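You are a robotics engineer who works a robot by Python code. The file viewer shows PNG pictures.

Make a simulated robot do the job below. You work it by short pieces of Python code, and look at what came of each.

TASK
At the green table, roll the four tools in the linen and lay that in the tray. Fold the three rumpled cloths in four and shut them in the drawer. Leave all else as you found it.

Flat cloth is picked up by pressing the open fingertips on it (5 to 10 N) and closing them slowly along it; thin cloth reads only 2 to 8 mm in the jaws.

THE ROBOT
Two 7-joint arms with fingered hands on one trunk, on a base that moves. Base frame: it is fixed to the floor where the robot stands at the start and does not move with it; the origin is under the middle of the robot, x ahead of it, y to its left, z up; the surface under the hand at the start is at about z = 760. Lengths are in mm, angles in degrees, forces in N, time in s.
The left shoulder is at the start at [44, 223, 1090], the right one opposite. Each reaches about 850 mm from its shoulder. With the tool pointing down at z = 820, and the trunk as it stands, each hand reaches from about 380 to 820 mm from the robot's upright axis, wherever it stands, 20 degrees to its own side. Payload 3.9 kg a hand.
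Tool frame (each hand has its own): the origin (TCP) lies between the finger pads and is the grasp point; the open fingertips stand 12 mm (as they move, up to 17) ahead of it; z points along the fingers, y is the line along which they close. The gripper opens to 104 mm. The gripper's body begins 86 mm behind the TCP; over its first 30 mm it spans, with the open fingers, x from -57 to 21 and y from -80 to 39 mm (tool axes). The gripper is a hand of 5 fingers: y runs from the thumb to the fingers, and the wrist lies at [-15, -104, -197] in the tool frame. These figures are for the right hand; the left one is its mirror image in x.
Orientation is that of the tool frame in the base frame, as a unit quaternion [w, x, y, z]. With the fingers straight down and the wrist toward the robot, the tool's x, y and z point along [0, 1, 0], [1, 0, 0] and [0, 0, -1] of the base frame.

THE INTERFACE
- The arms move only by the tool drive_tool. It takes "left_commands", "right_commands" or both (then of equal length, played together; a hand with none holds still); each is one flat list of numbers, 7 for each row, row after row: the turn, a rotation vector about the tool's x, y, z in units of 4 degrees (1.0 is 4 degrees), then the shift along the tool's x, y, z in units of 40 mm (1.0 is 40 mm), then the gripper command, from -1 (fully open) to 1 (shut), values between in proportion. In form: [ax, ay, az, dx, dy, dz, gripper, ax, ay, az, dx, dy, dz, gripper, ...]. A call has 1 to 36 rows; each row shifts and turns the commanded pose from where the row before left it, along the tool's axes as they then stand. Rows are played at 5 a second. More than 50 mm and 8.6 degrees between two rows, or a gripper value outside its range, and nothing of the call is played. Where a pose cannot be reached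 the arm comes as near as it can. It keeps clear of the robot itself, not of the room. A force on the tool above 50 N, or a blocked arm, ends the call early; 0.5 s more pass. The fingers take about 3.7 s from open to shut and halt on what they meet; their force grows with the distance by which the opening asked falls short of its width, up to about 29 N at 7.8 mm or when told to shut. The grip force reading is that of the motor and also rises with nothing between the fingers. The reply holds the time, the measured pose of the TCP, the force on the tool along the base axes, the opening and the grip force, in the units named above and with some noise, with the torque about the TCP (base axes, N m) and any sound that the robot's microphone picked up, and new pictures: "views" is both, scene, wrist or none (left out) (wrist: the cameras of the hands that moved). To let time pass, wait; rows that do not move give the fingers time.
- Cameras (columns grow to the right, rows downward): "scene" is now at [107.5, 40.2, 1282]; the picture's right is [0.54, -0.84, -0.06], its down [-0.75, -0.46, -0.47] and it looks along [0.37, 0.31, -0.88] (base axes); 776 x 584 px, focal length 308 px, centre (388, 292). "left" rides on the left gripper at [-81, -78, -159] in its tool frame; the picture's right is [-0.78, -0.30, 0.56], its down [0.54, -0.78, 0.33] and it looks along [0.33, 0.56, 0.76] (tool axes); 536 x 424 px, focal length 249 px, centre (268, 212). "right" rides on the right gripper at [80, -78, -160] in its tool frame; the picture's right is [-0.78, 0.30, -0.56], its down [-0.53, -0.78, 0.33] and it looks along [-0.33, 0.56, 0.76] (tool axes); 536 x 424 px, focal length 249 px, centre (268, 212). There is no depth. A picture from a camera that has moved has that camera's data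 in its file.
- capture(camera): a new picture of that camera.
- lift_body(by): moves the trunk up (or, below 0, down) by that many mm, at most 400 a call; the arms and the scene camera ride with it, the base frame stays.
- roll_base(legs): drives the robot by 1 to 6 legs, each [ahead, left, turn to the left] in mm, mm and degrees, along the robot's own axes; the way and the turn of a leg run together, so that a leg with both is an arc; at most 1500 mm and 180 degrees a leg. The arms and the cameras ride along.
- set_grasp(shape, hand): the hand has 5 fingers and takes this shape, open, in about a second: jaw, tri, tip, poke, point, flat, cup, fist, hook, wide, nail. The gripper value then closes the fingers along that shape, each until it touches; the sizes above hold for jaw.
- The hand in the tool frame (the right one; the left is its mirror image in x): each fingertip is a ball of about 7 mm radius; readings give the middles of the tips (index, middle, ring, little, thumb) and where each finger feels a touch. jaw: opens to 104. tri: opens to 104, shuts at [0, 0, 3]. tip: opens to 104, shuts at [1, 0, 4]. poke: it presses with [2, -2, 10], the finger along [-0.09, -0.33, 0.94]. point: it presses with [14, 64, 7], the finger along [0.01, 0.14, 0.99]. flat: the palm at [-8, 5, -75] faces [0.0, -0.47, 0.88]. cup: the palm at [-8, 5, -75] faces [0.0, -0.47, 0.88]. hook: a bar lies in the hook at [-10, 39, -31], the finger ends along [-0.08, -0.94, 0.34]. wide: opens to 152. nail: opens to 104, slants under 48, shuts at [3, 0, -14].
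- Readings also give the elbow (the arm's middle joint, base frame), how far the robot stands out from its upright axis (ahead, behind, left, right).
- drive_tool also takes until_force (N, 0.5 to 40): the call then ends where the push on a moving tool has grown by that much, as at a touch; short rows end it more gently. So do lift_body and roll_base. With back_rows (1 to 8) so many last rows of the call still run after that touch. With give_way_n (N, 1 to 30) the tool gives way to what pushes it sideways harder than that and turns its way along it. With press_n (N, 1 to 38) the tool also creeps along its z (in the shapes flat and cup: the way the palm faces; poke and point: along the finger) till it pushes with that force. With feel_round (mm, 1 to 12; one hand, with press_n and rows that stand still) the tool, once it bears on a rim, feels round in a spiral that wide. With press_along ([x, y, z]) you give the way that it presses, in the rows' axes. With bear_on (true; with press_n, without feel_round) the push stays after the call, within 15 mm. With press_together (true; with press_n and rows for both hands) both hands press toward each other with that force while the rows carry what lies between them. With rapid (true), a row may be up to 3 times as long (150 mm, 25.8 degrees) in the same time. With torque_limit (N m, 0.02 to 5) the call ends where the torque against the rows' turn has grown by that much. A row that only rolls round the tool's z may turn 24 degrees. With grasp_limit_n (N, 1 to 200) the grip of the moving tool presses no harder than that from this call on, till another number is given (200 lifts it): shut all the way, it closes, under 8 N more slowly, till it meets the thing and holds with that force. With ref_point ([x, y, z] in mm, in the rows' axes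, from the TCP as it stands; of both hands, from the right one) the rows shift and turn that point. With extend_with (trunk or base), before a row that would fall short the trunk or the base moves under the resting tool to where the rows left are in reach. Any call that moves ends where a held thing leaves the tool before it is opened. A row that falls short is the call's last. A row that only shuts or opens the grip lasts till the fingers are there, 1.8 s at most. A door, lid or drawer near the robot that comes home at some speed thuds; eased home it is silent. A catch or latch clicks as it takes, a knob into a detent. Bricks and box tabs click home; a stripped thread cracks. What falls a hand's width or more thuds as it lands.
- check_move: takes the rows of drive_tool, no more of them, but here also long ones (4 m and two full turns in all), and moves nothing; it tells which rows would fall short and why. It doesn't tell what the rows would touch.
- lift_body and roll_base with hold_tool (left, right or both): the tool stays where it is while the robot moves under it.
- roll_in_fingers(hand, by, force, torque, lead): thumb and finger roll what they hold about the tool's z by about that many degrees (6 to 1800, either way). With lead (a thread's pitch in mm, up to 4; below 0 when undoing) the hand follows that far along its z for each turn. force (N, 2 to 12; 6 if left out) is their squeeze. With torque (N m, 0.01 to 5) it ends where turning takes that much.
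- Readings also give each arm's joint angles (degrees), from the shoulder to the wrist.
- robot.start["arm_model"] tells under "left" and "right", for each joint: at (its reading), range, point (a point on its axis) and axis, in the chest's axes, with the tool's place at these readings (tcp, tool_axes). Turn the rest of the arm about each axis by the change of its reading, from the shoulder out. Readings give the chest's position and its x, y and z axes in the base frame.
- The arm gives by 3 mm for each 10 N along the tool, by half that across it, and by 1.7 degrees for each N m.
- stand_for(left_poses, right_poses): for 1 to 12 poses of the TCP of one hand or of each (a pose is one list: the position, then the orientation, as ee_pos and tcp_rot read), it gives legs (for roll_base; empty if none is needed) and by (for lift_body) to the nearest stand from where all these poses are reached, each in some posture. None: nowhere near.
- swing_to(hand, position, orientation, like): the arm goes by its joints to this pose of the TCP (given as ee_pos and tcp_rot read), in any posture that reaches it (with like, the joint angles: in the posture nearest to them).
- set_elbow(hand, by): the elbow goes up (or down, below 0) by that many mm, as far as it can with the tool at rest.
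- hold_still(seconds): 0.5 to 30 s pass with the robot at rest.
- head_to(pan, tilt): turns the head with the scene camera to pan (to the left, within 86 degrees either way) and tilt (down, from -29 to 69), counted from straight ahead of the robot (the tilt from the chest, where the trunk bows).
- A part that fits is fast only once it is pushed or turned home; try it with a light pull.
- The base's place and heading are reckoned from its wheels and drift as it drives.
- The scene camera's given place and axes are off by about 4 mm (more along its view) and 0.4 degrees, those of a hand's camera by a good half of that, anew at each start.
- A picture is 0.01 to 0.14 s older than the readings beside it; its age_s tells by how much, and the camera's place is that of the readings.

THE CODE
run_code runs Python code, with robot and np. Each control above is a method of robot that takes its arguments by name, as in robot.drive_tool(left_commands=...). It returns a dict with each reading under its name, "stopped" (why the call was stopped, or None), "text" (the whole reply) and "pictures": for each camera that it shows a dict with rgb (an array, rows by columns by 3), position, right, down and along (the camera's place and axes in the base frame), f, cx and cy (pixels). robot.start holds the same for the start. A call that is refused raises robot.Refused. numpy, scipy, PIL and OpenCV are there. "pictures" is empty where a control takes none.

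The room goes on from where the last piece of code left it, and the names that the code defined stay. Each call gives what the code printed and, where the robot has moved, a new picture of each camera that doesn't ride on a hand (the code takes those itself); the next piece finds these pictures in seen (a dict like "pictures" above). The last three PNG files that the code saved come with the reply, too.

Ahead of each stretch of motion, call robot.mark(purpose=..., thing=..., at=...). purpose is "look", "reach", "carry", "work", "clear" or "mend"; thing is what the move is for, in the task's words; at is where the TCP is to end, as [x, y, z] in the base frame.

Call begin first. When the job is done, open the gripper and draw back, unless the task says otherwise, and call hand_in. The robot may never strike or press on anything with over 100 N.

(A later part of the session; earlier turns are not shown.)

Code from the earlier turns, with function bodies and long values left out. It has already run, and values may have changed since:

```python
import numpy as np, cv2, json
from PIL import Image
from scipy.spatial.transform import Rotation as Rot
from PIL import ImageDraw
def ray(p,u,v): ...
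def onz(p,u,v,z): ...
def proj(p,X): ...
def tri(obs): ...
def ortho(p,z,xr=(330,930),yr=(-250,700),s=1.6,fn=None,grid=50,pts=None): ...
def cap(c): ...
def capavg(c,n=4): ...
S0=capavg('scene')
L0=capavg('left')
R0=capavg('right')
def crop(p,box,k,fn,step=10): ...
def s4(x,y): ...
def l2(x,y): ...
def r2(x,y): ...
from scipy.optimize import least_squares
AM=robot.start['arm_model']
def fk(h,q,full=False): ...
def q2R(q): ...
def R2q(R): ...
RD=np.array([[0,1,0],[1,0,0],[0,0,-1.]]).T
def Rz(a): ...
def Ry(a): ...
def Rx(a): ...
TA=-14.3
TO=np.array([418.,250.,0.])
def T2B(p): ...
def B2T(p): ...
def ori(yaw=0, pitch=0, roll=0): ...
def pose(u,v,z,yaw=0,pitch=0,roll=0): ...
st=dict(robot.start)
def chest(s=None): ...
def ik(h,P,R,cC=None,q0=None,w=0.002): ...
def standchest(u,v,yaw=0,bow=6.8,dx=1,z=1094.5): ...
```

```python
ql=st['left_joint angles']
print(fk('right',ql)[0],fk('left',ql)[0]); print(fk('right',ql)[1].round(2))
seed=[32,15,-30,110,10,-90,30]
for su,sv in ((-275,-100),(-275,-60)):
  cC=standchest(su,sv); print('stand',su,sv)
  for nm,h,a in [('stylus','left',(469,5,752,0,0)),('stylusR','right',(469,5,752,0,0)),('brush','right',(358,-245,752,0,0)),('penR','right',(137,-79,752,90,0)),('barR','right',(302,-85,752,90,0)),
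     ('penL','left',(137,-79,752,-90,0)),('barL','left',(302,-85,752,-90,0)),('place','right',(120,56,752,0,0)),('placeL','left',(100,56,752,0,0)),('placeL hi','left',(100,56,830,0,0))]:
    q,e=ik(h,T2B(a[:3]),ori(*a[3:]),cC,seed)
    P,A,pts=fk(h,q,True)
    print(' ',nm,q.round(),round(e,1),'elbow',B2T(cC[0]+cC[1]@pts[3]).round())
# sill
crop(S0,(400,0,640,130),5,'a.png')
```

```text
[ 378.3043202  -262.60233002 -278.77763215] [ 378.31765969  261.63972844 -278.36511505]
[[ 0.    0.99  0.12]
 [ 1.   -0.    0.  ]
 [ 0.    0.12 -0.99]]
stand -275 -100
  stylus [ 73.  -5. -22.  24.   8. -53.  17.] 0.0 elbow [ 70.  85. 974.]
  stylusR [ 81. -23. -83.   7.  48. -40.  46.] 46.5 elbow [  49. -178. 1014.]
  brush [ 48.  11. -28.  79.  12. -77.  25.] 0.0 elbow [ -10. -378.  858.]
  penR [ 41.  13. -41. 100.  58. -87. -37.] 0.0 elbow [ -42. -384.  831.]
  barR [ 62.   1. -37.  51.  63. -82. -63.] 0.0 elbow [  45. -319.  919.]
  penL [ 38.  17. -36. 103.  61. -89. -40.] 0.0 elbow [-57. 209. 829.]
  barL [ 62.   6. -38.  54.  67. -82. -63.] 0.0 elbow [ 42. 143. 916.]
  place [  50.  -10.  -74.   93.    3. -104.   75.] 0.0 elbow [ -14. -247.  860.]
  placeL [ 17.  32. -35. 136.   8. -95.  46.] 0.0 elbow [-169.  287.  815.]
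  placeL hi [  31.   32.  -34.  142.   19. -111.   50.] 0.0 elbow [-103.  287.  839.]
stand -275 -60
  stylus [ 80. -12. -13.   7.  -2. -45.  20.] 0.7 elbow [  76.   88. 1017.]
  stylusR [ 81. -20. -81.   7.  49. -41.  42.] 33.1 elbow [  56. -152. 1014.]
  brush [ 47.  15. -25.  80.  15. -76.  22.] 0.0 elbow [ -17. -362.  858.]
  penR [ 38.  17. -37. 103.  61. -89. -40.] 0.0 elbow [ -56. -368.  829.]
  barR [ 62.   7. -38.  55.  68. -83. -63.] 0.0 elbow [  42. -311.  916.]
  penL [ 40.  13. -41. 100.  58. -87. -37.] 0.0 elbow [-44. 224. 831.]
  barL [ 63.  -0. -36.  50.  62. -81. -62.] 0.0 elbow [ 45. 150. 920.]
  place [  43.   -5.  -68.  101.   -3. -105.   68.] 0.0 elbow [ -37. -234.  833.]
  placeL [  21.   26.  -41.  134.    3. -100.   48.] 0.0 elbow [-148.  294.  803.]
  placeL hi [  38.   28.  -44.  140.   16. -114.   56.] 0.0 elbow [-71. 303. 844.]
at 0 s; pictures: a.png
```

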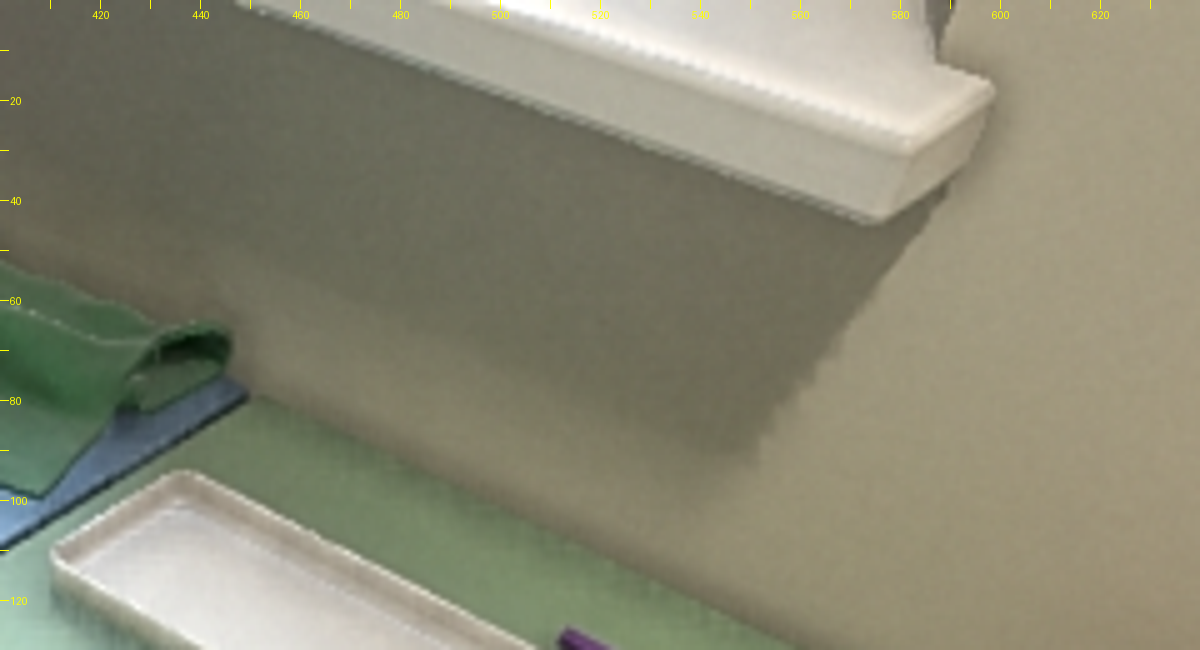

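```python
def onu(p,uu,vv,U):
    o,d=ray(p,uu,vv); o=B2T(o); d=d@Rz(TA); return o+d*(U-o[0])/d[0]
print('table back edge',B2T(onz(S0,450,79,756)),B2T(onz(S0,560,130,756)),B2T(onz(R0,350,166,756)))
print('baseboard',B2T(onz(S0,700,432,0)))
for U in (560,580):
    a=onu(S0,598,17,U); print('sill back corner',a,'front',B2T(onz(S0,581,30,a[2])),'lower',onu(S0,589,37,U))
ortho_T=None
# swing simulation
c,C=chest()
for tgt,yaw in (((480,-200,900),0),((520,-150,900),0),((450,-230,930),0)):
    R=Rz(yaw)@RD
    q1,e=ik('right',tgt,R,None,[40,25,-25,105,20,-90,25]); print(q1.round(),e)
    q0=np.array(st['right_joint angles'])
    for s in np.linspace(0,1,6):
        P,A,pts=fk('right',q0+s*(q1-q0),True); print('   ',(c+C@P).round(),(C@A)[:,2].round(2),'cam',(c+C@(P+A@[80,-78,-160])).round())
```

```text
table back edge [545.4720721  356.22504784 756.        ] [550.97681951 -12.37382117 756.        ] [ 545.2987418  -348.46650806  756.        ]
baseboard [ 570.9486441  -924.55632707    0.        ]
sill back corner [560.          15.27901558 977.29721233] front [495.21284825  12.29591316 977.29721233] lower [560.          16.23391158 944.18280755]
sill back corner [580.          22.57815476 969.76493617] front [513.61130492  19.52130982 969.76493617] lower [580.          23.55665587 935.83194078]
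[  45.   26.  -19.  124.   27. -113.   32.] 3.885224013556524e-05
    [502. -35. 879.] [ 0. -0. -1.] cam [ 424.   45. 1038.]
    [392. 135. 992.] [-0.46  0.84 -0.3 ] cam [ 428.   18. 1144.]
    [ 412.  100. 1214.] [-0.11  0.56  0.82] cam [ 483.  -66. 1142.]
    [ 552.  -68. 1246.] [ 0.75 -0.22  0.62] cam [ 480.  -95. 1067.]
    [ 604. -177. 1066.] [ 0.8  -0.35 -0.49] cam [ 429.  -92. 1049.]
    [ 480. -200.  900.] [ 0.  0. -1.] cam [ 402. -120. 1060.]
[  51.   19.  -27.  114.   21. -111.   34.] 0.0006599002702548092
    [502. -35. 879.] [ 0. -0. -1.] cam [ 424.   45. 1038.]
    [400. 142. 986.] [-0.45  0.83 -0.33] cam [ 433.   29. 1141.]
    [ 420.  126. 1204.] [-0.12  0.6   0.79] cam [ 493.  -44. 1141.]
    [ 566.  -26. 1246.] [ 0.74 -0.18  0.65] cam [ 497.  -64. 1067.]
    [ 632. -132. 1072.] [ 0.81 -0.35 -0.47] cam [ 456.  -51. 1048.]
    [ 520. -150.  900.] [-0.  0. -1.] cam [ 442.  -70. 1060.]
[  48.   36.  -18.  130.   40. -115.   39.] 8.631866052109814e-05
    [502. -35. 879.] [ 0. -0. -1.] cam [ 424.   45. 1038.]
    [391. 125. 998.] [-0.46  0.85 -0.27] cam [ 431.    5. 1147.]
    [ 413.   78. 1222.] [-0.05  0.55  0.83] cam [ 482.  -86. 1143.]
    [ 547.  -90. 1250.] [ 0.8  -0.19  0.57] cam [ 465. -116. 1075.]
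    [ 584. -196. 1080.] [ 0.8  -0.28 -0.53] cam [ 405. -118. 1072.]
    [ 450. -230.  930.] [ 0.  0. -1.] cam [ 372. -150. 1090.]
at 0 s; pictures: none, as the robot has not moved
```

```python
for nm,sd in (('flipped',st['right_joint angles']),('plain',[40,25,-25,105,20,-90,25])):
  print(nm)
  for P in ((420,-100,760),(550,-100,760),(680,-100,760),(550,-250,760),(500,-120,920),(550,50,760)):
    q0,e=ik('right',P,RD,None,sd); res=[]
    for sg in (1,-1):
        q=q0.copy(); last=None
        for y in range(0,181,10):
            q2,e=ik('right',P,Rz(sg*y)@RD,None,q,w=0.02)
            if e>2: break
            q=q2; last=sg*y
        res.append(last)
    print('  ',P,res,q0.round())
```

```text
flipped
   (420, -100, 760) [70, -180] [  75.   39.  -95.  126. -152.   85.  -88.]
   (550, -100, 760) [50, -150] [  72.   33.  -82.  100. -146.   74. -108.]
   (680, -100, 760) [30, -60] [  78.   19.  -82.   63. -136.   59. -127.]
   (550, -250, 760) [30, -180] [  73.   54.  -83.  103. -138.   59. -120.]
   (500, -120, 920) [50, -180] [  87.   39.  -73.  117. -128.   92. -109.]
   (550, 50, 760) [50, -80] [  76.    9.  -87.   84. -146.   79. -100.]
plain
   (420, -100, 760) [180, -70] [  25.   19.  -38.  126.    2. -100.   42.]
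   (550, -100, 760) [160, -80] [ 42.  17. -39. 100.  12. -88.  40.]
   (680, -100, 760) [70, -60] [ 62.  11. -46.  63.  22. -70.  36.]
   (550, -250, 760) [180, -180] [ 33.  29. -20. 103.  23. -82.  23.]
   (500, -120, 920) [180, -130] [  56.   19.  -34.  117.   25. -115.   43.]
   (550, 50, 760) [130, -80] [ 57.   3. -61.  84.  13. -88.  60.]
at 0 s; pictures: none, as the robot has not moved
```

```python
def upd(r):
    global st
    st.update({k:v for k,v in r.items() if k not in ('pictures',)}); return r
OPEN={'left':104.,'right':104.}
def cur(h):
    P=B2T(st[h+'_ee_pos']); M=Rz(-TA)@q2R(st[h+'_tcp_rot'])@RD.T
    y,p,r=Rot.from_matrix(M).as_euler('ZYX',degrees=True)
    return np.array([P[0],P[1],P[2],y,-p,r,OPEN[h]])
def g_of(o): return float(np.clip(1-o/52.,-1,1))
def dense(x0,wps,rad=35):
    X=[np.array(x0,float)]
    for w in wps:
        x=X[-1].copy()
        for i,a in enumerate(w):
            if a is not None: x[i]=a
        X.append(x)
    out=[X[0]]
    def L(a,b): return max(np.linalg.norm(a[:3]-b[:3]),5*np.linalg.norm(a[3:6]-b[3:6]),1e-6)
    for i in range(1,len(X)-1):
        a,b,c=X[i-1:i+2]; f1=min(.5,rad/L(a,b)); f2=min(.5,rad/L(b,c))
        p=b+(a-b)*f1; q=b+(c-b)*f2
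        for t in np.linspace(0,1,12): out.append((1-t)**2*p+2*t*(1-t)*b+t*t*q)
    out.append(X[-1]); return np.array(out)
def clen(D,step,rstep):
    d=np.diff(D,axis=0); return np.r_[0,np.cumsum(np.maximum(np.maximum(np.linalg.norm(d[:,:3],axis=1)/step,np.linalg.norm(d[:,3:6],axis=1)/rstep),np.abs(d[:,6])/1e3)+1e-9)]
def sample(D,n,step,rstep,ease=True):
    s=clen(D,step,rstep); w=np.ones(n)
    if ease and n>=4: w[0]=.55; w[-1]=.35; w[-2]=.7
    t=np.cumsum(w)/w.sum()*s[-1]
    return np.stack([np.interp(t,s,D[:,k]) for k in range(7)],1)
def torows(h,XS):
    P=np.array(st[h+'_ee_pos'],float); R=q2R(st[h+'_tcp_rot']); rows=[]
    for x in XS:
        P2=T2B(x[:3]); R2=ori(*x[3:6])
        rows+=list(np.degrees(Rot.from_matrix(R.T@R2).as_rotvec())/4)+list(R.T@(P2-P)/40)+[g_of(x[6])]
        P,R=P2,R2
    return [float(a) for a in rows]
def plan(left=None,right=None,step=36,rstep=7,rad=35,n=None,ease=True,hold=0):
    Ds={h:dense(cur(h),w,rad) for h,w in (('left',left),('right',right)) if w is not None}
    if n is None:
        n=max(int(np.ceil(clen(D,step,rstep)[-1])) for D in Ds.values()); n=max(n,1)
        if ease and n>=3: n+=2
    XS={h:sample(D,n,step,rstep,ease) for h,D in Ds.items()}
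    if hold: XS={h:np.vstack([x]+[x[-1:]]*hold) for h,x in XS.items()}
    return XS
def show(r=None):
    for h in ('left','right'):
        print(h[0].upper(),cur(h)[:6].round(1),'w',st[h+'_grip_width'],'gf',st[h+'_gripper_force'],'F',st[h+'_contact_force'],'q',np.round(st[h+'_joint angles']).astype(int))
    if r is not None:
        print('t',r.get('time_s'),'stopped:',r.get('stopped'))
        ex=[l for l in r['text'].split('\n') if not l.startswith(('left_','right_','time_s','trunk travel','robot x','stands out','chest ','head pan'))]
        if ex: print('  |',' | '.join(ex))
def play(XS,quiet=False,**kw):
    r=robot.drive_tool(**{h+'_commands':torows(h,x) for h,x in XS.items()},**kw); upd(r)
    for h,x in XS.items(): OPEN[h]=x[-1][6]
    if not quiet or r.get('stopped'): show(r)
    return r
def chk(XS):
    r=robot.check_move(**{h+'_commands':torows(h,x) for h,x in XS.items()}); print('check:',r['text']); return r
def go(left=None,right=None,step=36,rstep=7,rad=35,n=None,ease=True,hold=0,quiet=False,**kw):
    return play(plan(left,right,step,rstep,rad,n,ease,hold),quiet,**kw)
def mark(purpose,thing,at): robot.mark(purpose=purpose,thing=thing,at=[round(float(a),1) for a in T2B(at[:3])])
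show()
lt=B2T([470,230,880]); rt=B2T([520,-270,885]); l0=cur('left')
XS=plan(left=[[l0[0]-3,l0[1],835],[lt[0],lt[1],lt[2],14.3-35,0,0,60]],right=[[rt[0],rt[1],rt[2],14.3,0,0,60]])
print(XS['left'].round()); chk(XS)
```

```text
L [-7.110e+01 -4.800e+00  7.719e+02  1.440e+01 -1.000e-01 -1.000e-01] w 103.7 gf 0.1 F [0.0, 0.0, 0.0] q [ -4  26   3 143  20 -93  19]
R [ 1.525e+02 -2.550e+02  8.778e+02  1.430e+01  1.000e-01 -2.000e-01] w 103.7 gf 0.1 F [0.0, 0.0, 0.0] q [  85   25  -79  110 -135   93 -101]
[[-72.  -5. 789.  14.  -0.  -0. 104.]
 [-71.  -5. 819.  14.  -0.  -0. 103.]
 [-55.  -5. 841.   9.  -0.  -0.  97.]
 [-33.  -5. 849.   3.  -0.  -0.  90.]
 [-11.  -6. 857.  -3.  -0.  -0.  83.]
 [ 11.  -6. 864.  -9.  -0.  -0.  75.]
 [ 32.  -6. 872. -15.  -0.  -0.  68.]
 [ 48.  -6. 877. -19.  -0.  -0.  63.]
 [ 55.  -7. 880. -21.   0.   0.  60.]]
check: left hand would fall short: row 1, 2 (row 1: joint 4 at its end (1 is at the shoulder); short by 6.0 mm and 0.0 degrees; another posture of the arm reaches the last pose; with extend_with the robot looks for a place from which the rows are in reach)
left fingertips at the last pose, as now bent (base frame): [[514.0, 191.0, 878.0], [524.0, 205.0, 877.0], [535.0, 218.0, 881.0], [541.0, 232.0, 900.0], [421.0, 263.0, 879.0]]
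right fingertips at the last pose, as now bent (base frame): [[577.0, -265.0, 882.0], [578.0, -282.0, 881.0], [578.0, -299.0, 885.0], [576.0, -314.0, 904.0], [460.0, -270.0, 883.0]]
at 0 s; pictures: scene
```

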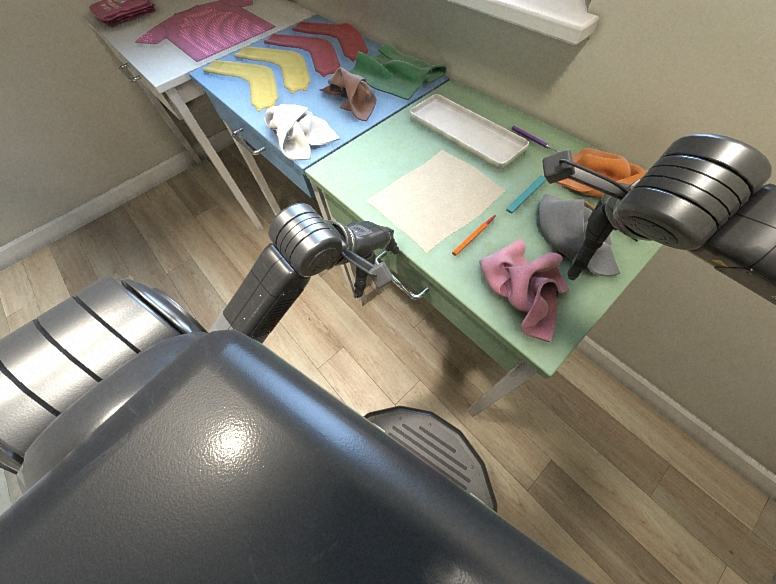

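```python
np.set_printoptions(suppress=True,linewidth=160)
lt=B2T([450,215,865]); rt=B2T([520,-270,885]); l0=cur('left')
mark('reach','tools (orange pen)',lt)
upd(robot.set_grasp(shape='nail',hand='left')); upd(robot.set_grasp(shape='nail',hand='right'))
XS=plan(left=[[l0[0]+22,l0[1],825,None,None,None,85],[lt[0],lt[1],lt[2],14.3-40,0,0,50]],right=[[rt[0],rt[1],rt[2],14.3,0,0,50]])
c=chk(XS)
if 'fall short' not in c['text'] or True:
    play(XS)
    print(st['left_fingertips'],st['right_fingertips'])
    tgt=T2B([-280,-100,0]); b=st['robot x, y, heading']; print(tgt,b)
```

```text
check: every row is in reach
left fingertips at the last pose, as now bent (base frame): [[494.0, 177.0, 864.0], [452.0, 224.0, 913.0], [460.0, 238.0, 921.0], [466.0, 247.0, 927.0], [404.0, 253.0, 864.0]]
right fingertips at the last pose, as now bent (base frame): [[578.0, -270.0, 882.0], [517.0, -279.0, 928.0], [512.0, -295.0, 935.0], [510.0, -306.0, 941.0], [461.0, -270.0, 883.0]]
L [ 39.1 -26.7 866.1 -25.6   0.2  -0.1] w 49.7 gf 0.1 F [-0.5, -0.1, -0.1] q [ 34  34  -8 122  56 -98  -4]
R [ 227.4 -478.5  884.8   14.3   -0.    -0.2] w 50.0 gf 0.0 F [0.1, -0.1, -0.1] q [  82   62  -73  114 -124   73 -126]
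t 5.0 stopped: None
  | left joints allow a turn about the tool's z of: [190.0, -50.0] | right joints allow a turn about the tool's z of: [320.0, -30.0]
[[-1.6, 31.8, -13.3], [9.1, -4.5, -46.7], [25.6, -6.8, -55.4], [37.6, -8.0, -61.9], [-0.6, -33.0, -14.0]] [[0.9, 32.3, -11.9], [-9.3, -3.9, -47.5], [-24.7, -6.8, -54.4], [-36.6, -7.0, -61.9], [0.7, -33.4, -12.4]]
[121.97569393 222.25815042   0.        ] [3.6, -3.7, -0.1]
at 5 s; pictures: scene
```

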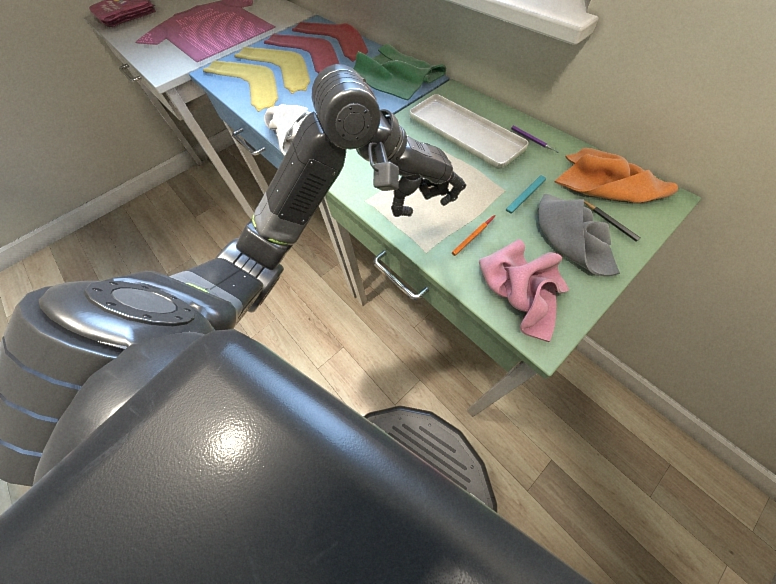

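```python
S1=capavg('scene'); R1=capavg('right'); L1=capavg('left')
def leg_to(u,v,yaw=0):
    b=st['robot x, y, heading']; d=(T2B([u,v,0])-[b[0],b[1],0])@Rz(b[2]); th=(TA+yaw)-b[2]
    k=1 if abs(th)<1e-3 else np.radians(th/2)/np.sin(np.radians(th/2))
    d=Rz(-th/2)@d*k; return [round(float(d[0]),1),round(float(d[1]),1),round(float(th),1)]
lg=leg_to(-280,-100); print(lg)
mark('reach','tools (orange pen)',[167,115,865])
r=upd(robot.roll_base(legs=[lg])); show(r); print(st['robot x, y, heading'],B2T(st['robot x, y, heading'][:2]+[0]))
r=upd(robot.head_to(pan=0,tilt=48)); print(st['head pan, tilt'],st['chest position'])
```

```text
[89.4, 239.6, -14.2]
L [162.9 126.5 865.7 -40.    0.1  -0.1] w 49.7 gf 0.1 F [-0.3, 0.3, -0.1] q [ 34  34  -8 122  56 -98  -4]
R [ 234.8 -358.2  885.     0.    -0.     0.2] w 50.0 gf 0.1 F [0.1, 0.2, -0.2] q [  82   62  -73  114 -124   73 -126]
t 7.3 stopped: None
[119.6, 234.9, -14.1] [-285.42460916  -88.33664294    0.        ]
[0.1, 47.9] [123.5, 232.6, 1094.7]
at 9 s; pictures: scene
```

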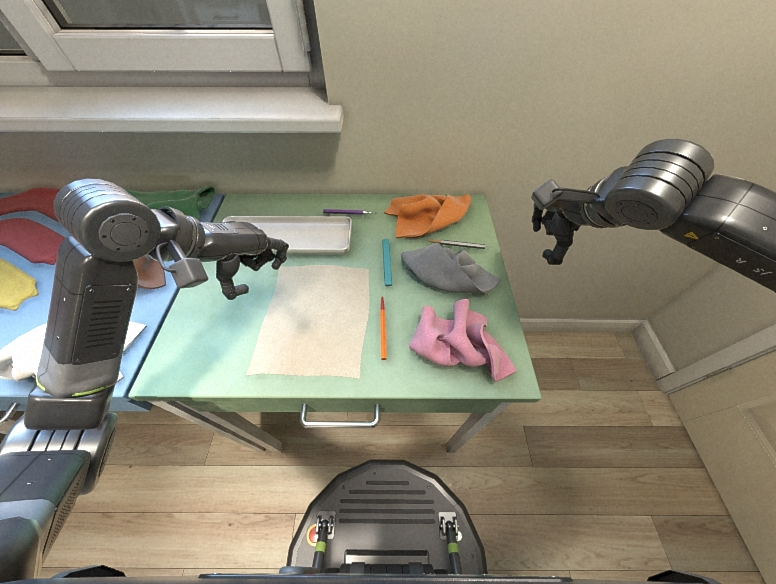

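```python
ZT=756.
def toT(p):
    q=dict(p); q['position']=B2T(p['position'])
    for k in ('right','down','along'): q[k]=np.asarray(p[k])@Rz(TA)
    return q
def capT(c,n=4): return toT(capavg(c,n))
def top(p,z=None,ur=(-20,570),vr=(-380,380),s=2,fn='a.png',grid=50,pts=None): return ortho(p,ZT if z is None else z,ur,vr,s,fn,grid,pts)
S2=capT('scene',6); L2=capT('left'); R2=capT('right')
top(S2,fn='a.png'); top(toT(S1),fn='b.png'); top(L2,fn='c.png')
```

```text
at 9 s; pictures: a.png, b.png, c.png
```

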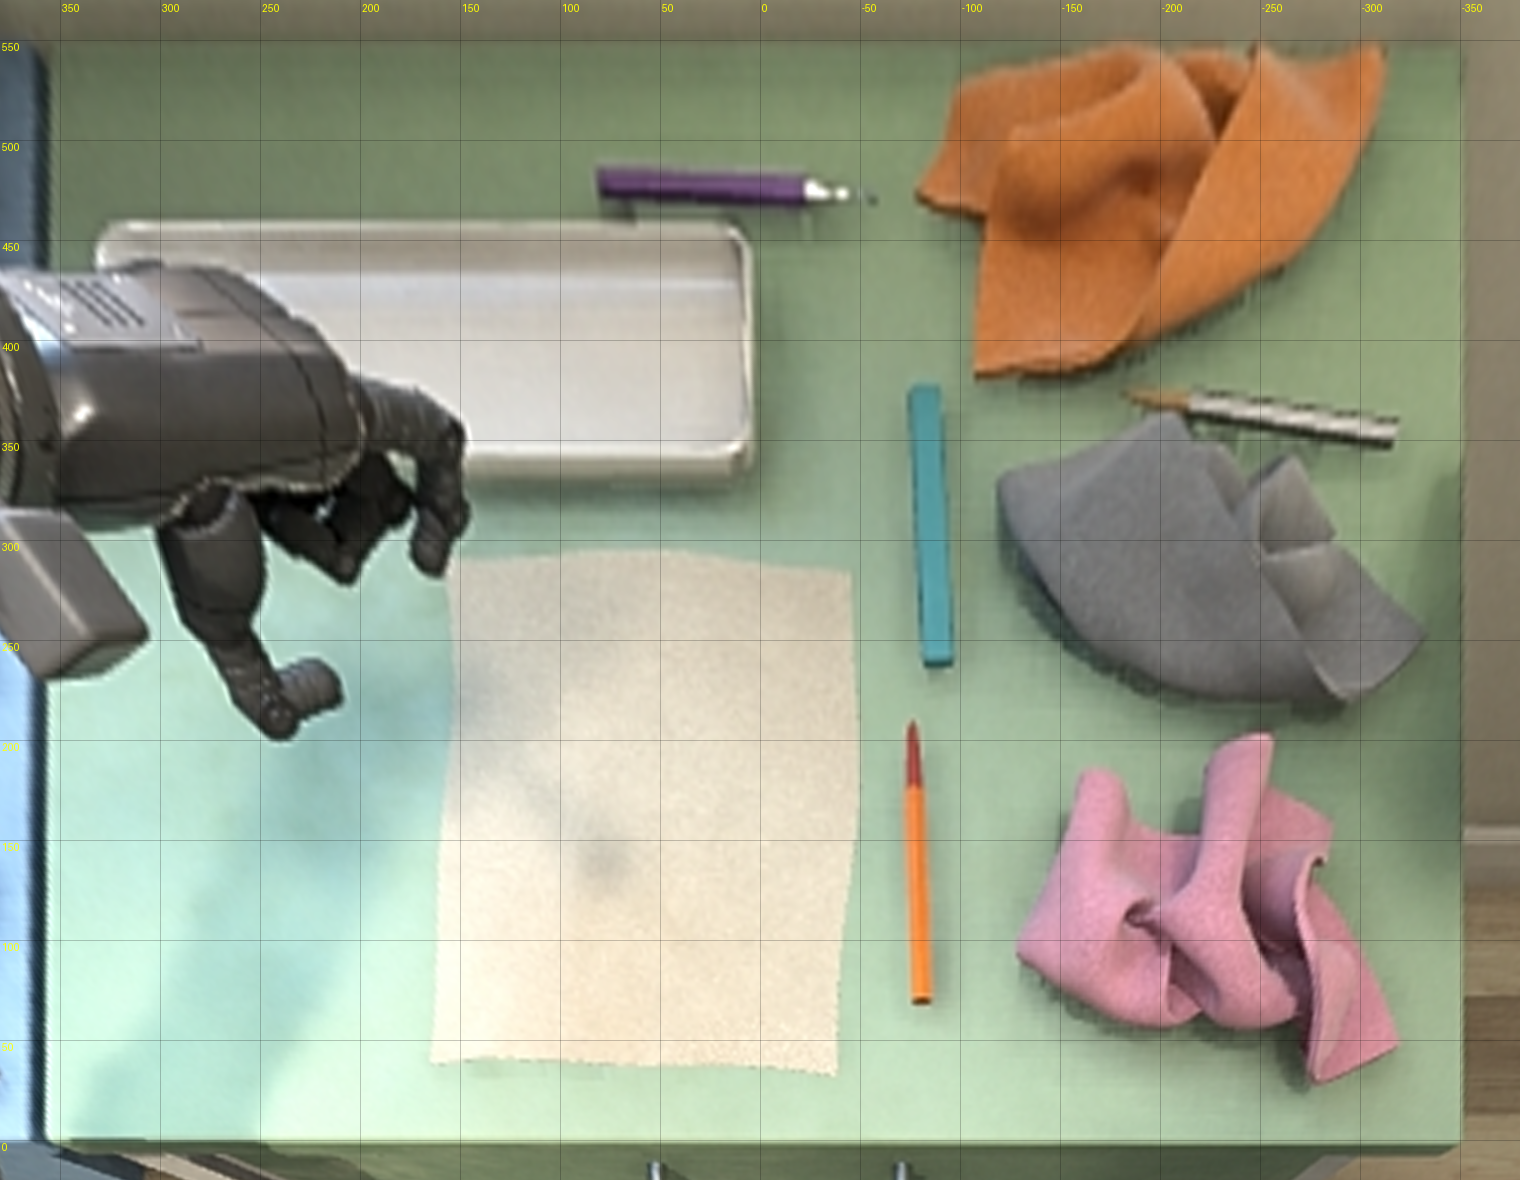

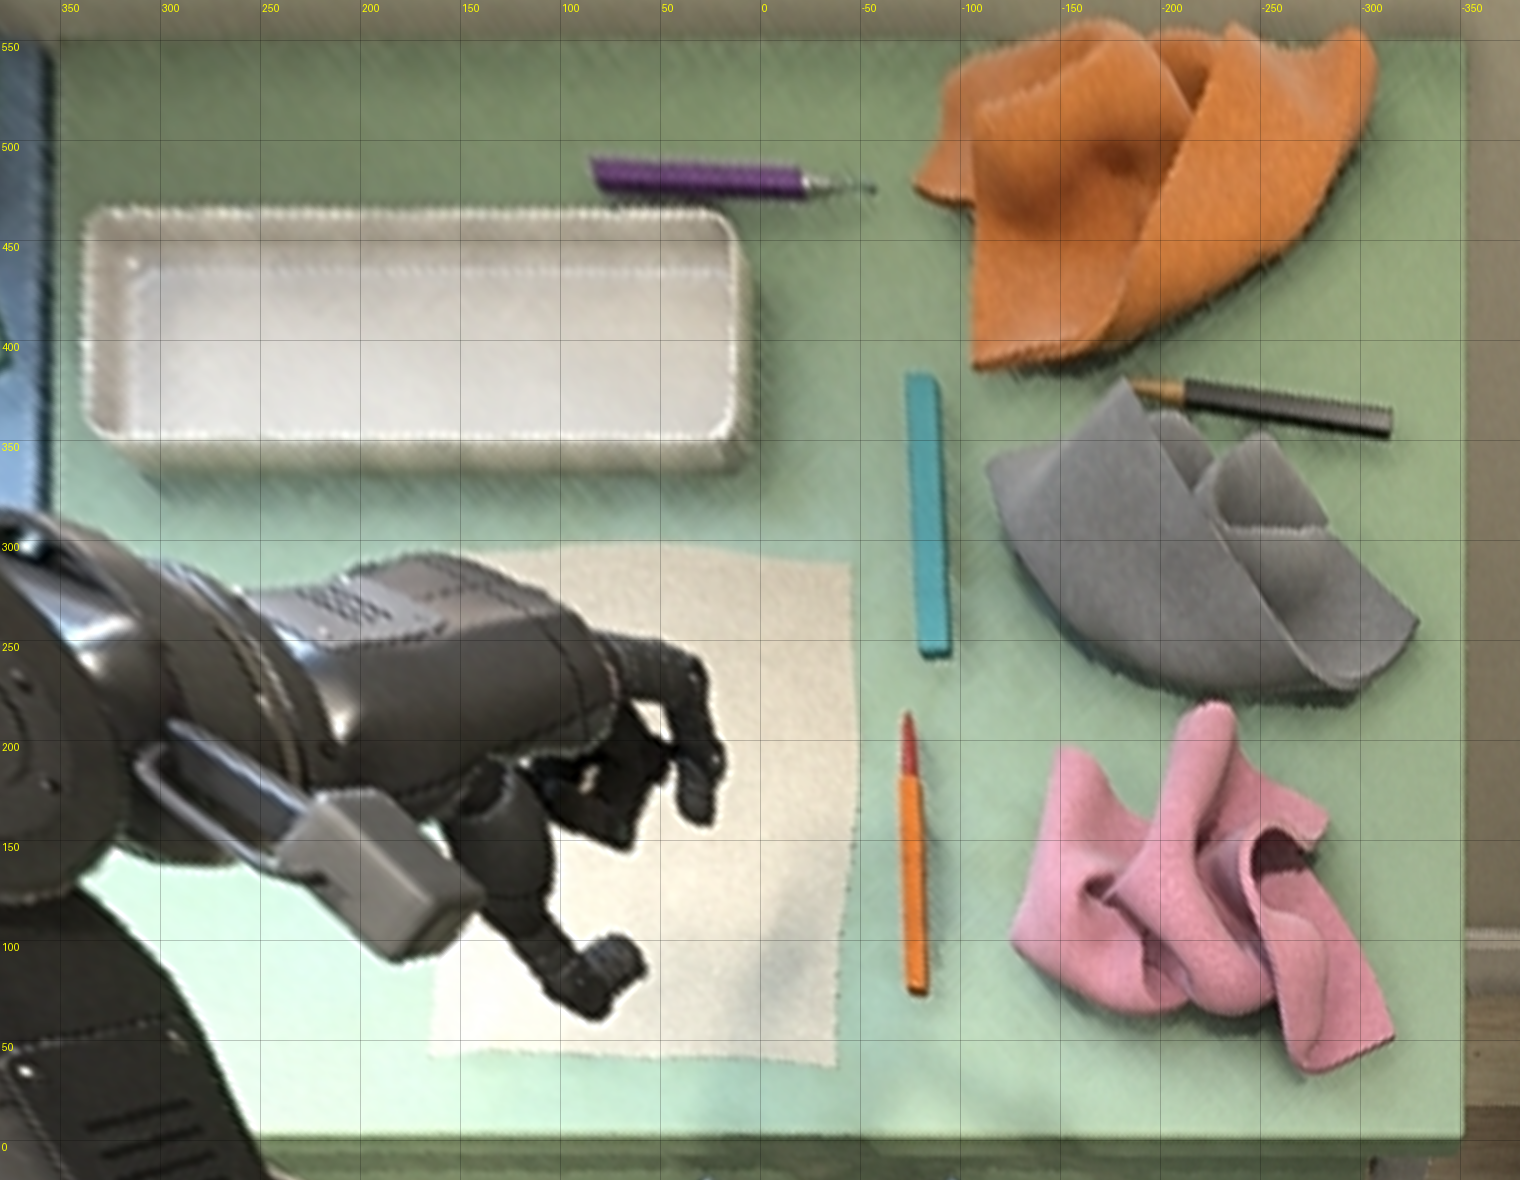

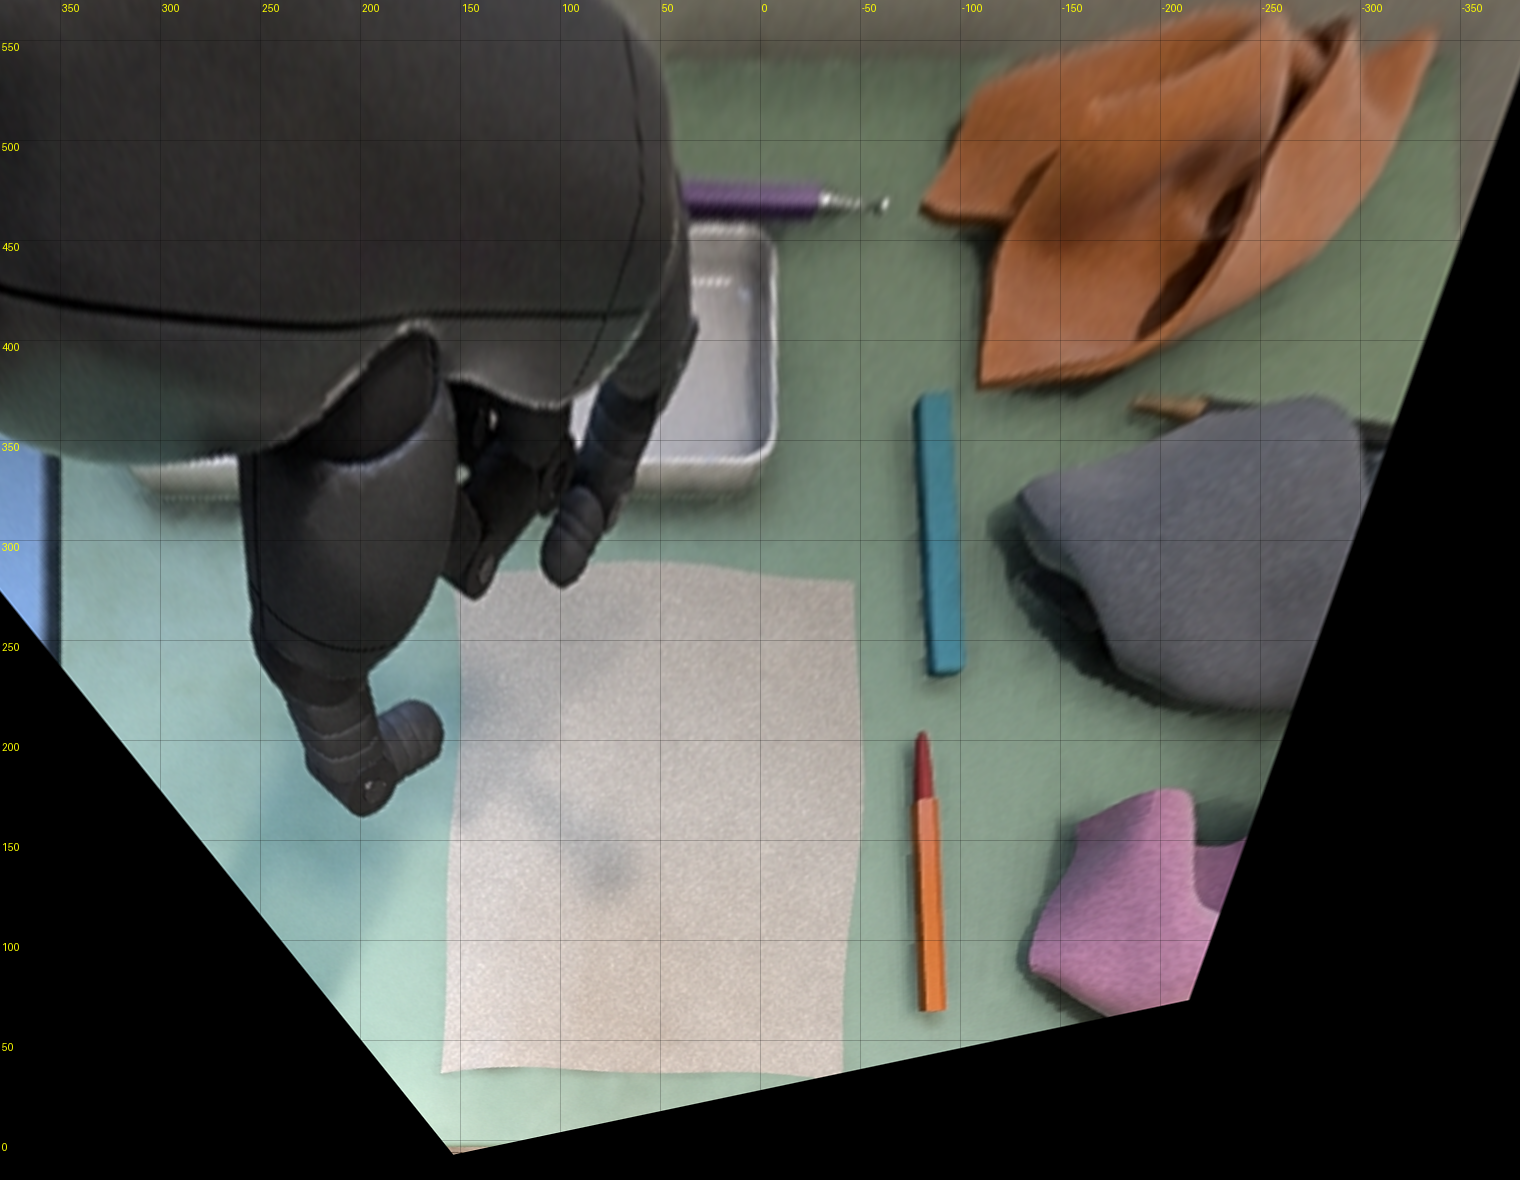

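```python
mark('reach','tools (orange pen, brush)',[128,-80,785])
XS=plan(left=[[130,-60,825,-82,0,0,26],[128,-80,785,-88,0,0,22]],right=[[345,-270,860,-8,0,0,24],[356,-262,815,-9,0,0,20]])
c=chk(XS)
if 'fall short' not in c['text']:
    play(XS); print(st['left_fingertips'],st['right_fingertips'])
    L3=capT('left');R3=capT('right');S3=capT('scene')
    def tips(h):
        R=Rz(-TA)@q2R(st[h+'_tcp_rot']); return B2T(st[h+'_ee_pos'])+np.array(st[h+'_fingertips'])@R.T
    def over(p,pts,fn,k=2,box=None,r3=7):
        box=box or (0,0,p['rgb'].shape[1],p['rgb'].shape[0])
        I=Image.fromarray(p['rgb']).crop(box).resize(((box[2]-box[0])*k,(box[3]-box[1])*k),Image.BICUBIC); d=ImageDraw.Draw(I)
        for X in pts:
            u,v=(proj(p,X)-box[:2])*k; rr=k*r3*p['f']/((np.asarray(X)-p['position'])@p['along'])
            d.ellipse([u-rr,v-rr,u+rr,v+rr],outline=(255,0,0))
        if fn: I.save(fn)
        return I
    over(L3,tips('left')[[0,4]],'a.png')
    A=top(L3,761,(50,230),(-160,0),4,None,10); B=top(R3,761,(280,460),(-340,-160),4,None,10)
    W=Image.new('RGB',(A.width+B.width,A.height)); W.paste(A,(0,0)); W.paste(B,(A.width,0)); W.save('b.png')
    over(R3,tips('right')[[0,4]],'c.png')
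```

```text
check: every row is in reach
left fingertips at the last pose, as now bent (base frame): [[515.0, 110.0, 798.0], [532.0, 143.0, 832.0], [549.0, 142.0, 841.0], [560.0, 141.0, 847.0], [529.0, 173.0, 798.0]]
right fingertips at the last pose, as now bent (base frame): [[728.0, -104.0, 827.0], [691.0, -99.0, 862.0], [682.0, -112.0, 870.0], [676.0, -122.0, 877.0], [668.0, -78.0, 828.0]]
L [127.8 -80.1 784.8 -87.9   0.1  -0.2] w 22.1 gf 0.0 F [-0.3, 0.0, 0.1] q [ 41  16 -36 106  60 -92 -33]
R [ 355.9 -262.4  814.9   -8.8    0.1    0.1] w 20.5 gf 0.1 F [0.0, 0.2, 0.1] q [  80   33  -78   83 -136   72 -118]
t 11.1 stopped: None
  | left joints allow a turn about the tool's z of: [160.0, -110.0] | right joints allow a turn about the tool's z of: [90.0, -40.0]
[[-2.5, 18.2, -13.7], [9.1, -4.5, -46.7], [25.6, -6.8, -55.4], [37.6, -8.0, -61.9], [-1.4, -19.1, -14.7]] [[2.7, 17.4, -14.2], [-9.3, -3.9, -47.5], [-25.3, -7.0, -55.6], [-37.8, -8.3, -61.9], [2.0, -17.8, -14.8]]
at 11 s; pictures: scene, a.png, b.png, c.png
```

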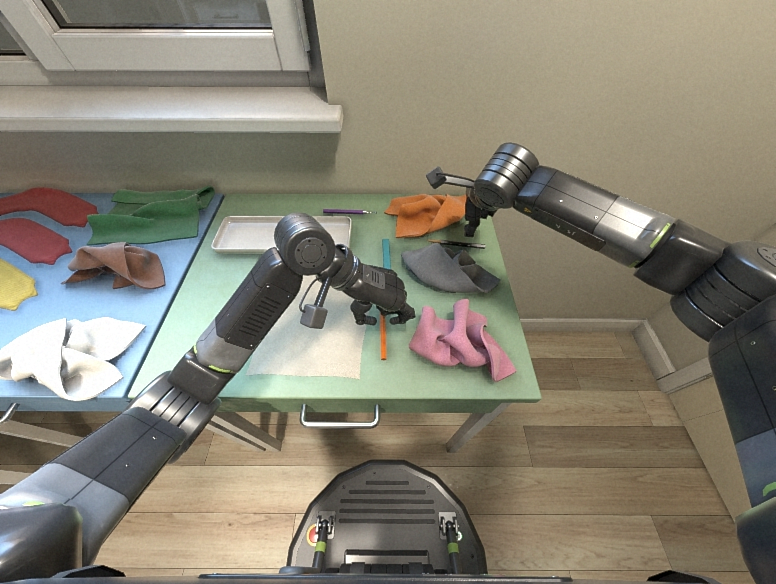

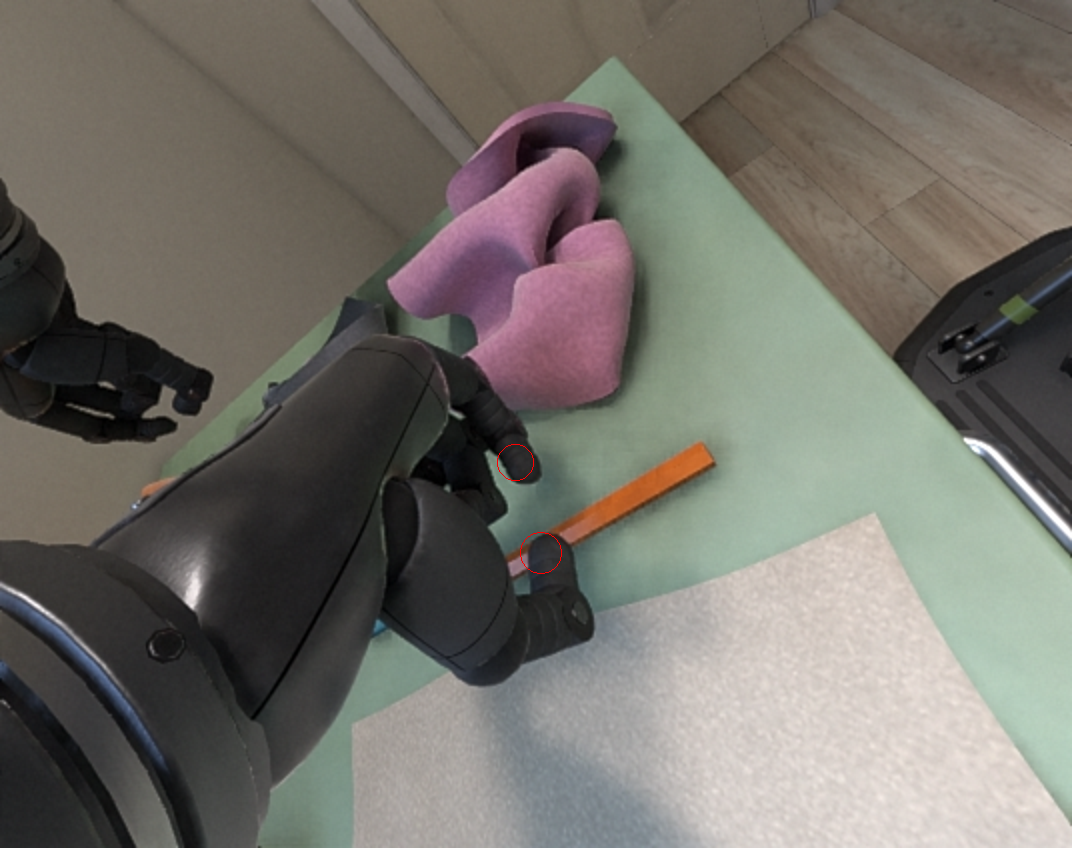

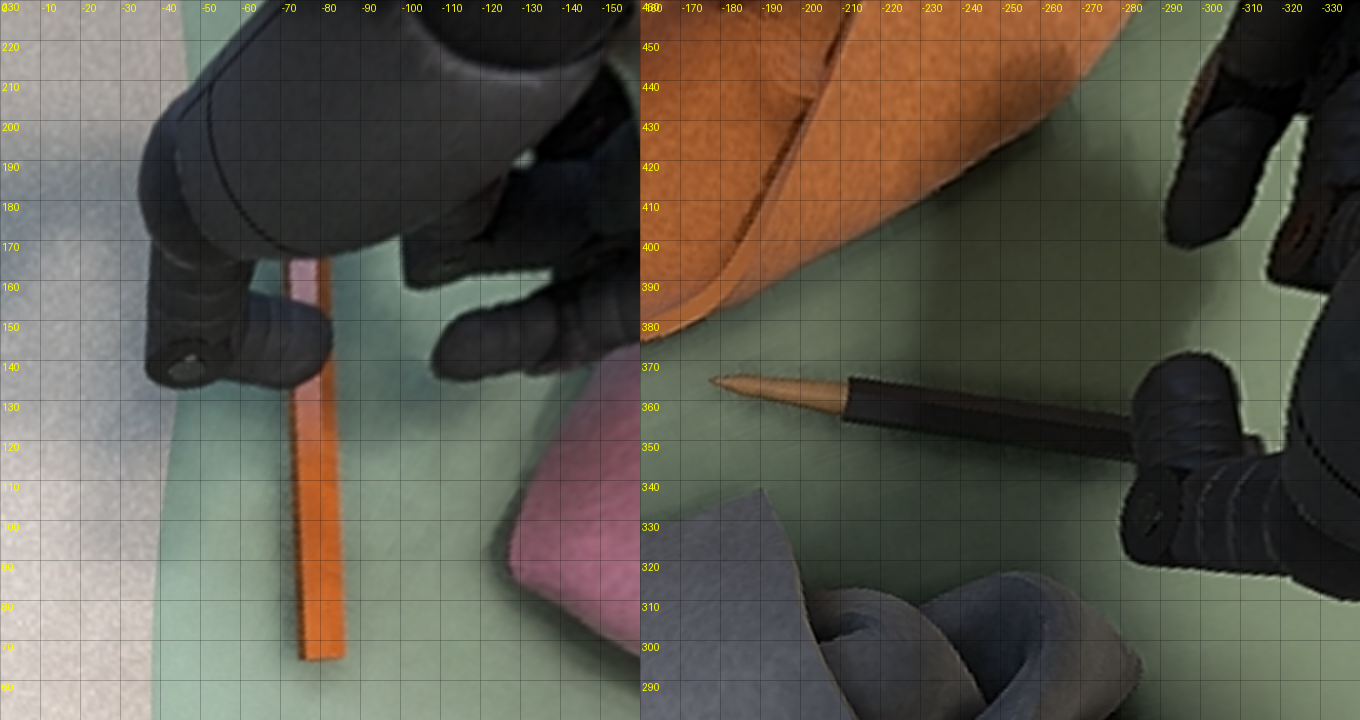

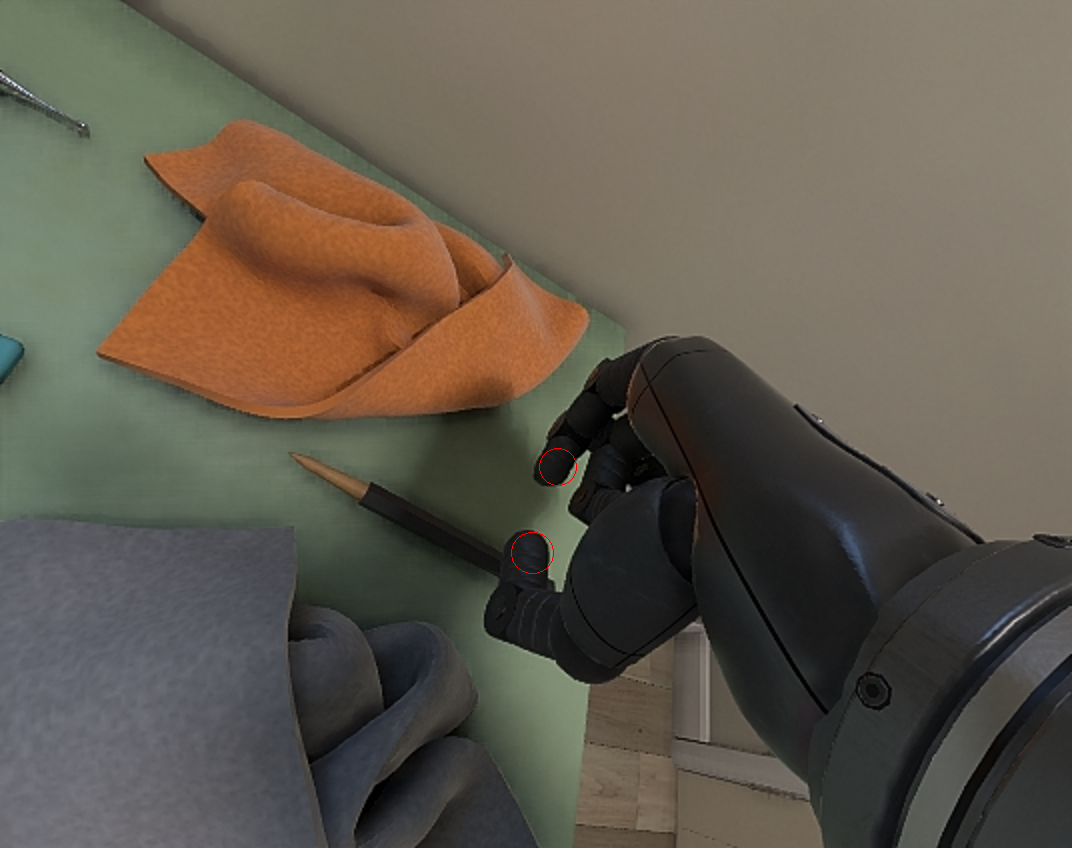

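```python
mark('reach','tools (orange pen)',[127,-78,749])
go(left=[[127,-78,756,-88,0,0,22]],step=15,quiet=True)
r=go(left=[[None,None,741]],n=6,ease=False,until_force=3)
print(tips('left')[[0,4]].round(1))
```

```text
L [127.4 -78.1 753.2 -87.9   0.1   0.4] w 22.4 gf 0.0 F [-0.5, -0.1, 1.9] q [ 38  17 -37 105  59 -88 -37]
R [ 355.7 -262.   815.    -8.8    0.1    0.1] w 20.5 gf 0.1 F [0.2, 0.0, -0.1] q [  80   33  -78   83 -136   72 -118]
t 13.2 stopped: stopped in row 4 (left hand): the force on the tool changed by as much as was asked; the commanded pose now lies on the row's line, as far along as the tool got
  | left joints allow a turn about the tool's z of: [160.0, -110.0] | stopped in row 4 (left hand): the force on the tool changed by as much as was asked; the commanded pose now lies on the row's line, as far along as the tool got
[[125.9 -96.5 767.3]
 [125.3 -59.1 767.9]]
at 13 s; pictures: scene
```

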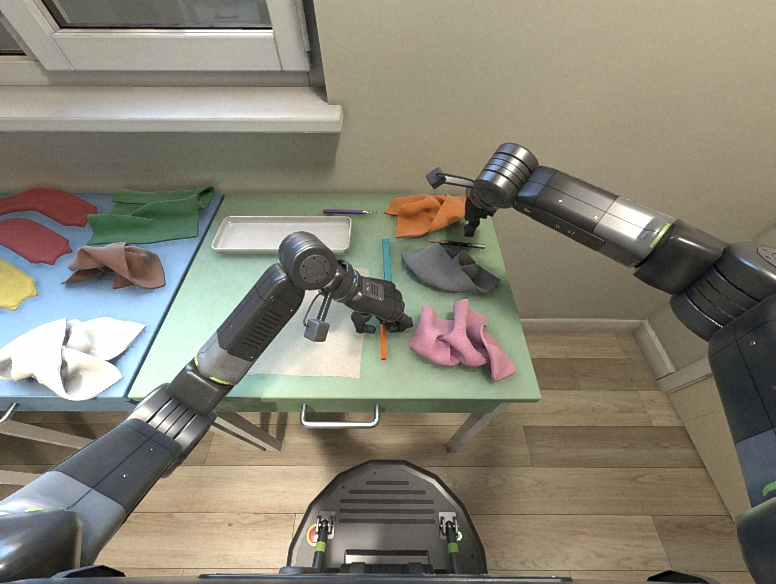

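```python
def still(h,o,n=1): return [0,0,0,0,0,0,g_of(o)]*n
def shut(hs,o=0,n=3,**kw):
    if isinstance(hs,str): hs=[hs]
    r=robot.drive_tool(**{h+'_commands':still(h,o,n) for h in hs},**kw); upd(r)
    for h in hs: OPEN[h]=o
    show(r); return r
r=shut('left',0,3,press_n=3,grasp_limit_n=5)
print(r['text'])
```

```text
L [127.5 -78.  753.3 -87.8   0.1   0.2] w 6.8 gf 5.4 F [0.2, -0.7, 3.5] q [ 38  17 -37 105  59 -88 -37]
R [ 355.9 -262.1  815.1   -8.8    0.1    0.1] w 20.5 gf 0.0 F [0.2, -0.1, -0.2] q [  80   33  -78   83 -136   72 -118]
t 15.1 stopped: None
  | left joints allow a turn about the tool's z of: [160.0, -110.0]
time_s: 15.1
left_ee_pos: [522.3, 142.9, 753.3]
left_tcp_rot: [0.001, 0.994, -0.105, 0.002]
left_contact_force: [0.2, -0.7, 3.5]
left_mean force: [0.1, -0.69, 3.13]
left_moment: [-0.01, 0.0, 0.02]
left_grip_width: 6.8
left_gripper_force: 5.4
left_shape: nail
left_fingertips: [[-4.1, 9.3, -13.3], [9.3, -4.0, -55.0], [25.6, -7.1, -61.7], [35.3, -6.8, -67.3], [-1.5, -11.3, -15.5]]
left_touch: [[-4.8, 6.7, -10.5], -, -, -, [-3.0, -6.7, -12.3]]
left_joint angles: [37.8, 16.8, -37.4, 104.7, 58.8, -88.0, -36.9]
left_elbow: [408.0, 477.0, 827.0]
right_ee_pos: [698.1, -91.9, 815.1]
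right_tcp_rot: [0.0, 0.834, 0.551, 0.001]
right_contact_force: [0.2, -0.1, -0.2]
right_mean force: [0.15, -0.05, -0.11]
right_moment: [0.0, 0.0, 0.0]
right_grip_width: 20.5
right_gripper_force: 0.0
right_shape: nail
right_fingertips: [[2.7, 17.4, -14.2], [-9.3, -3.9, -47.5], [-25.3, -7.0, -55.6], [-37.8, -8.3, -61.9], [2.0, -17.8, -14.8]]
right_joint angles: [80.4, 33.0, -78.3, 82.9, -136.3, 71.6, -117.6]
right_elbow: [333.0, -217.0, 1014.0]
left joints allow a turn about the tool's z of: [160.0, -110.0]
trunk travel left (down, up): [-211.0, 180.0]
robot x, y, heading: [119.7, 235.0, -14.1]
stands out: [700.0, 410.0, 380.0, 460.0]
chest position: [124.2, 232.1, 1094.5]
chest axes: [[0.9625, -0.2439, -0.119], [0.2458, 0.9693, 0.0006], [0.1152, -0.0298, 0.9929]]
head pan, tilt: [0.1, 47.9]
at 15 s; pictures: scene
```

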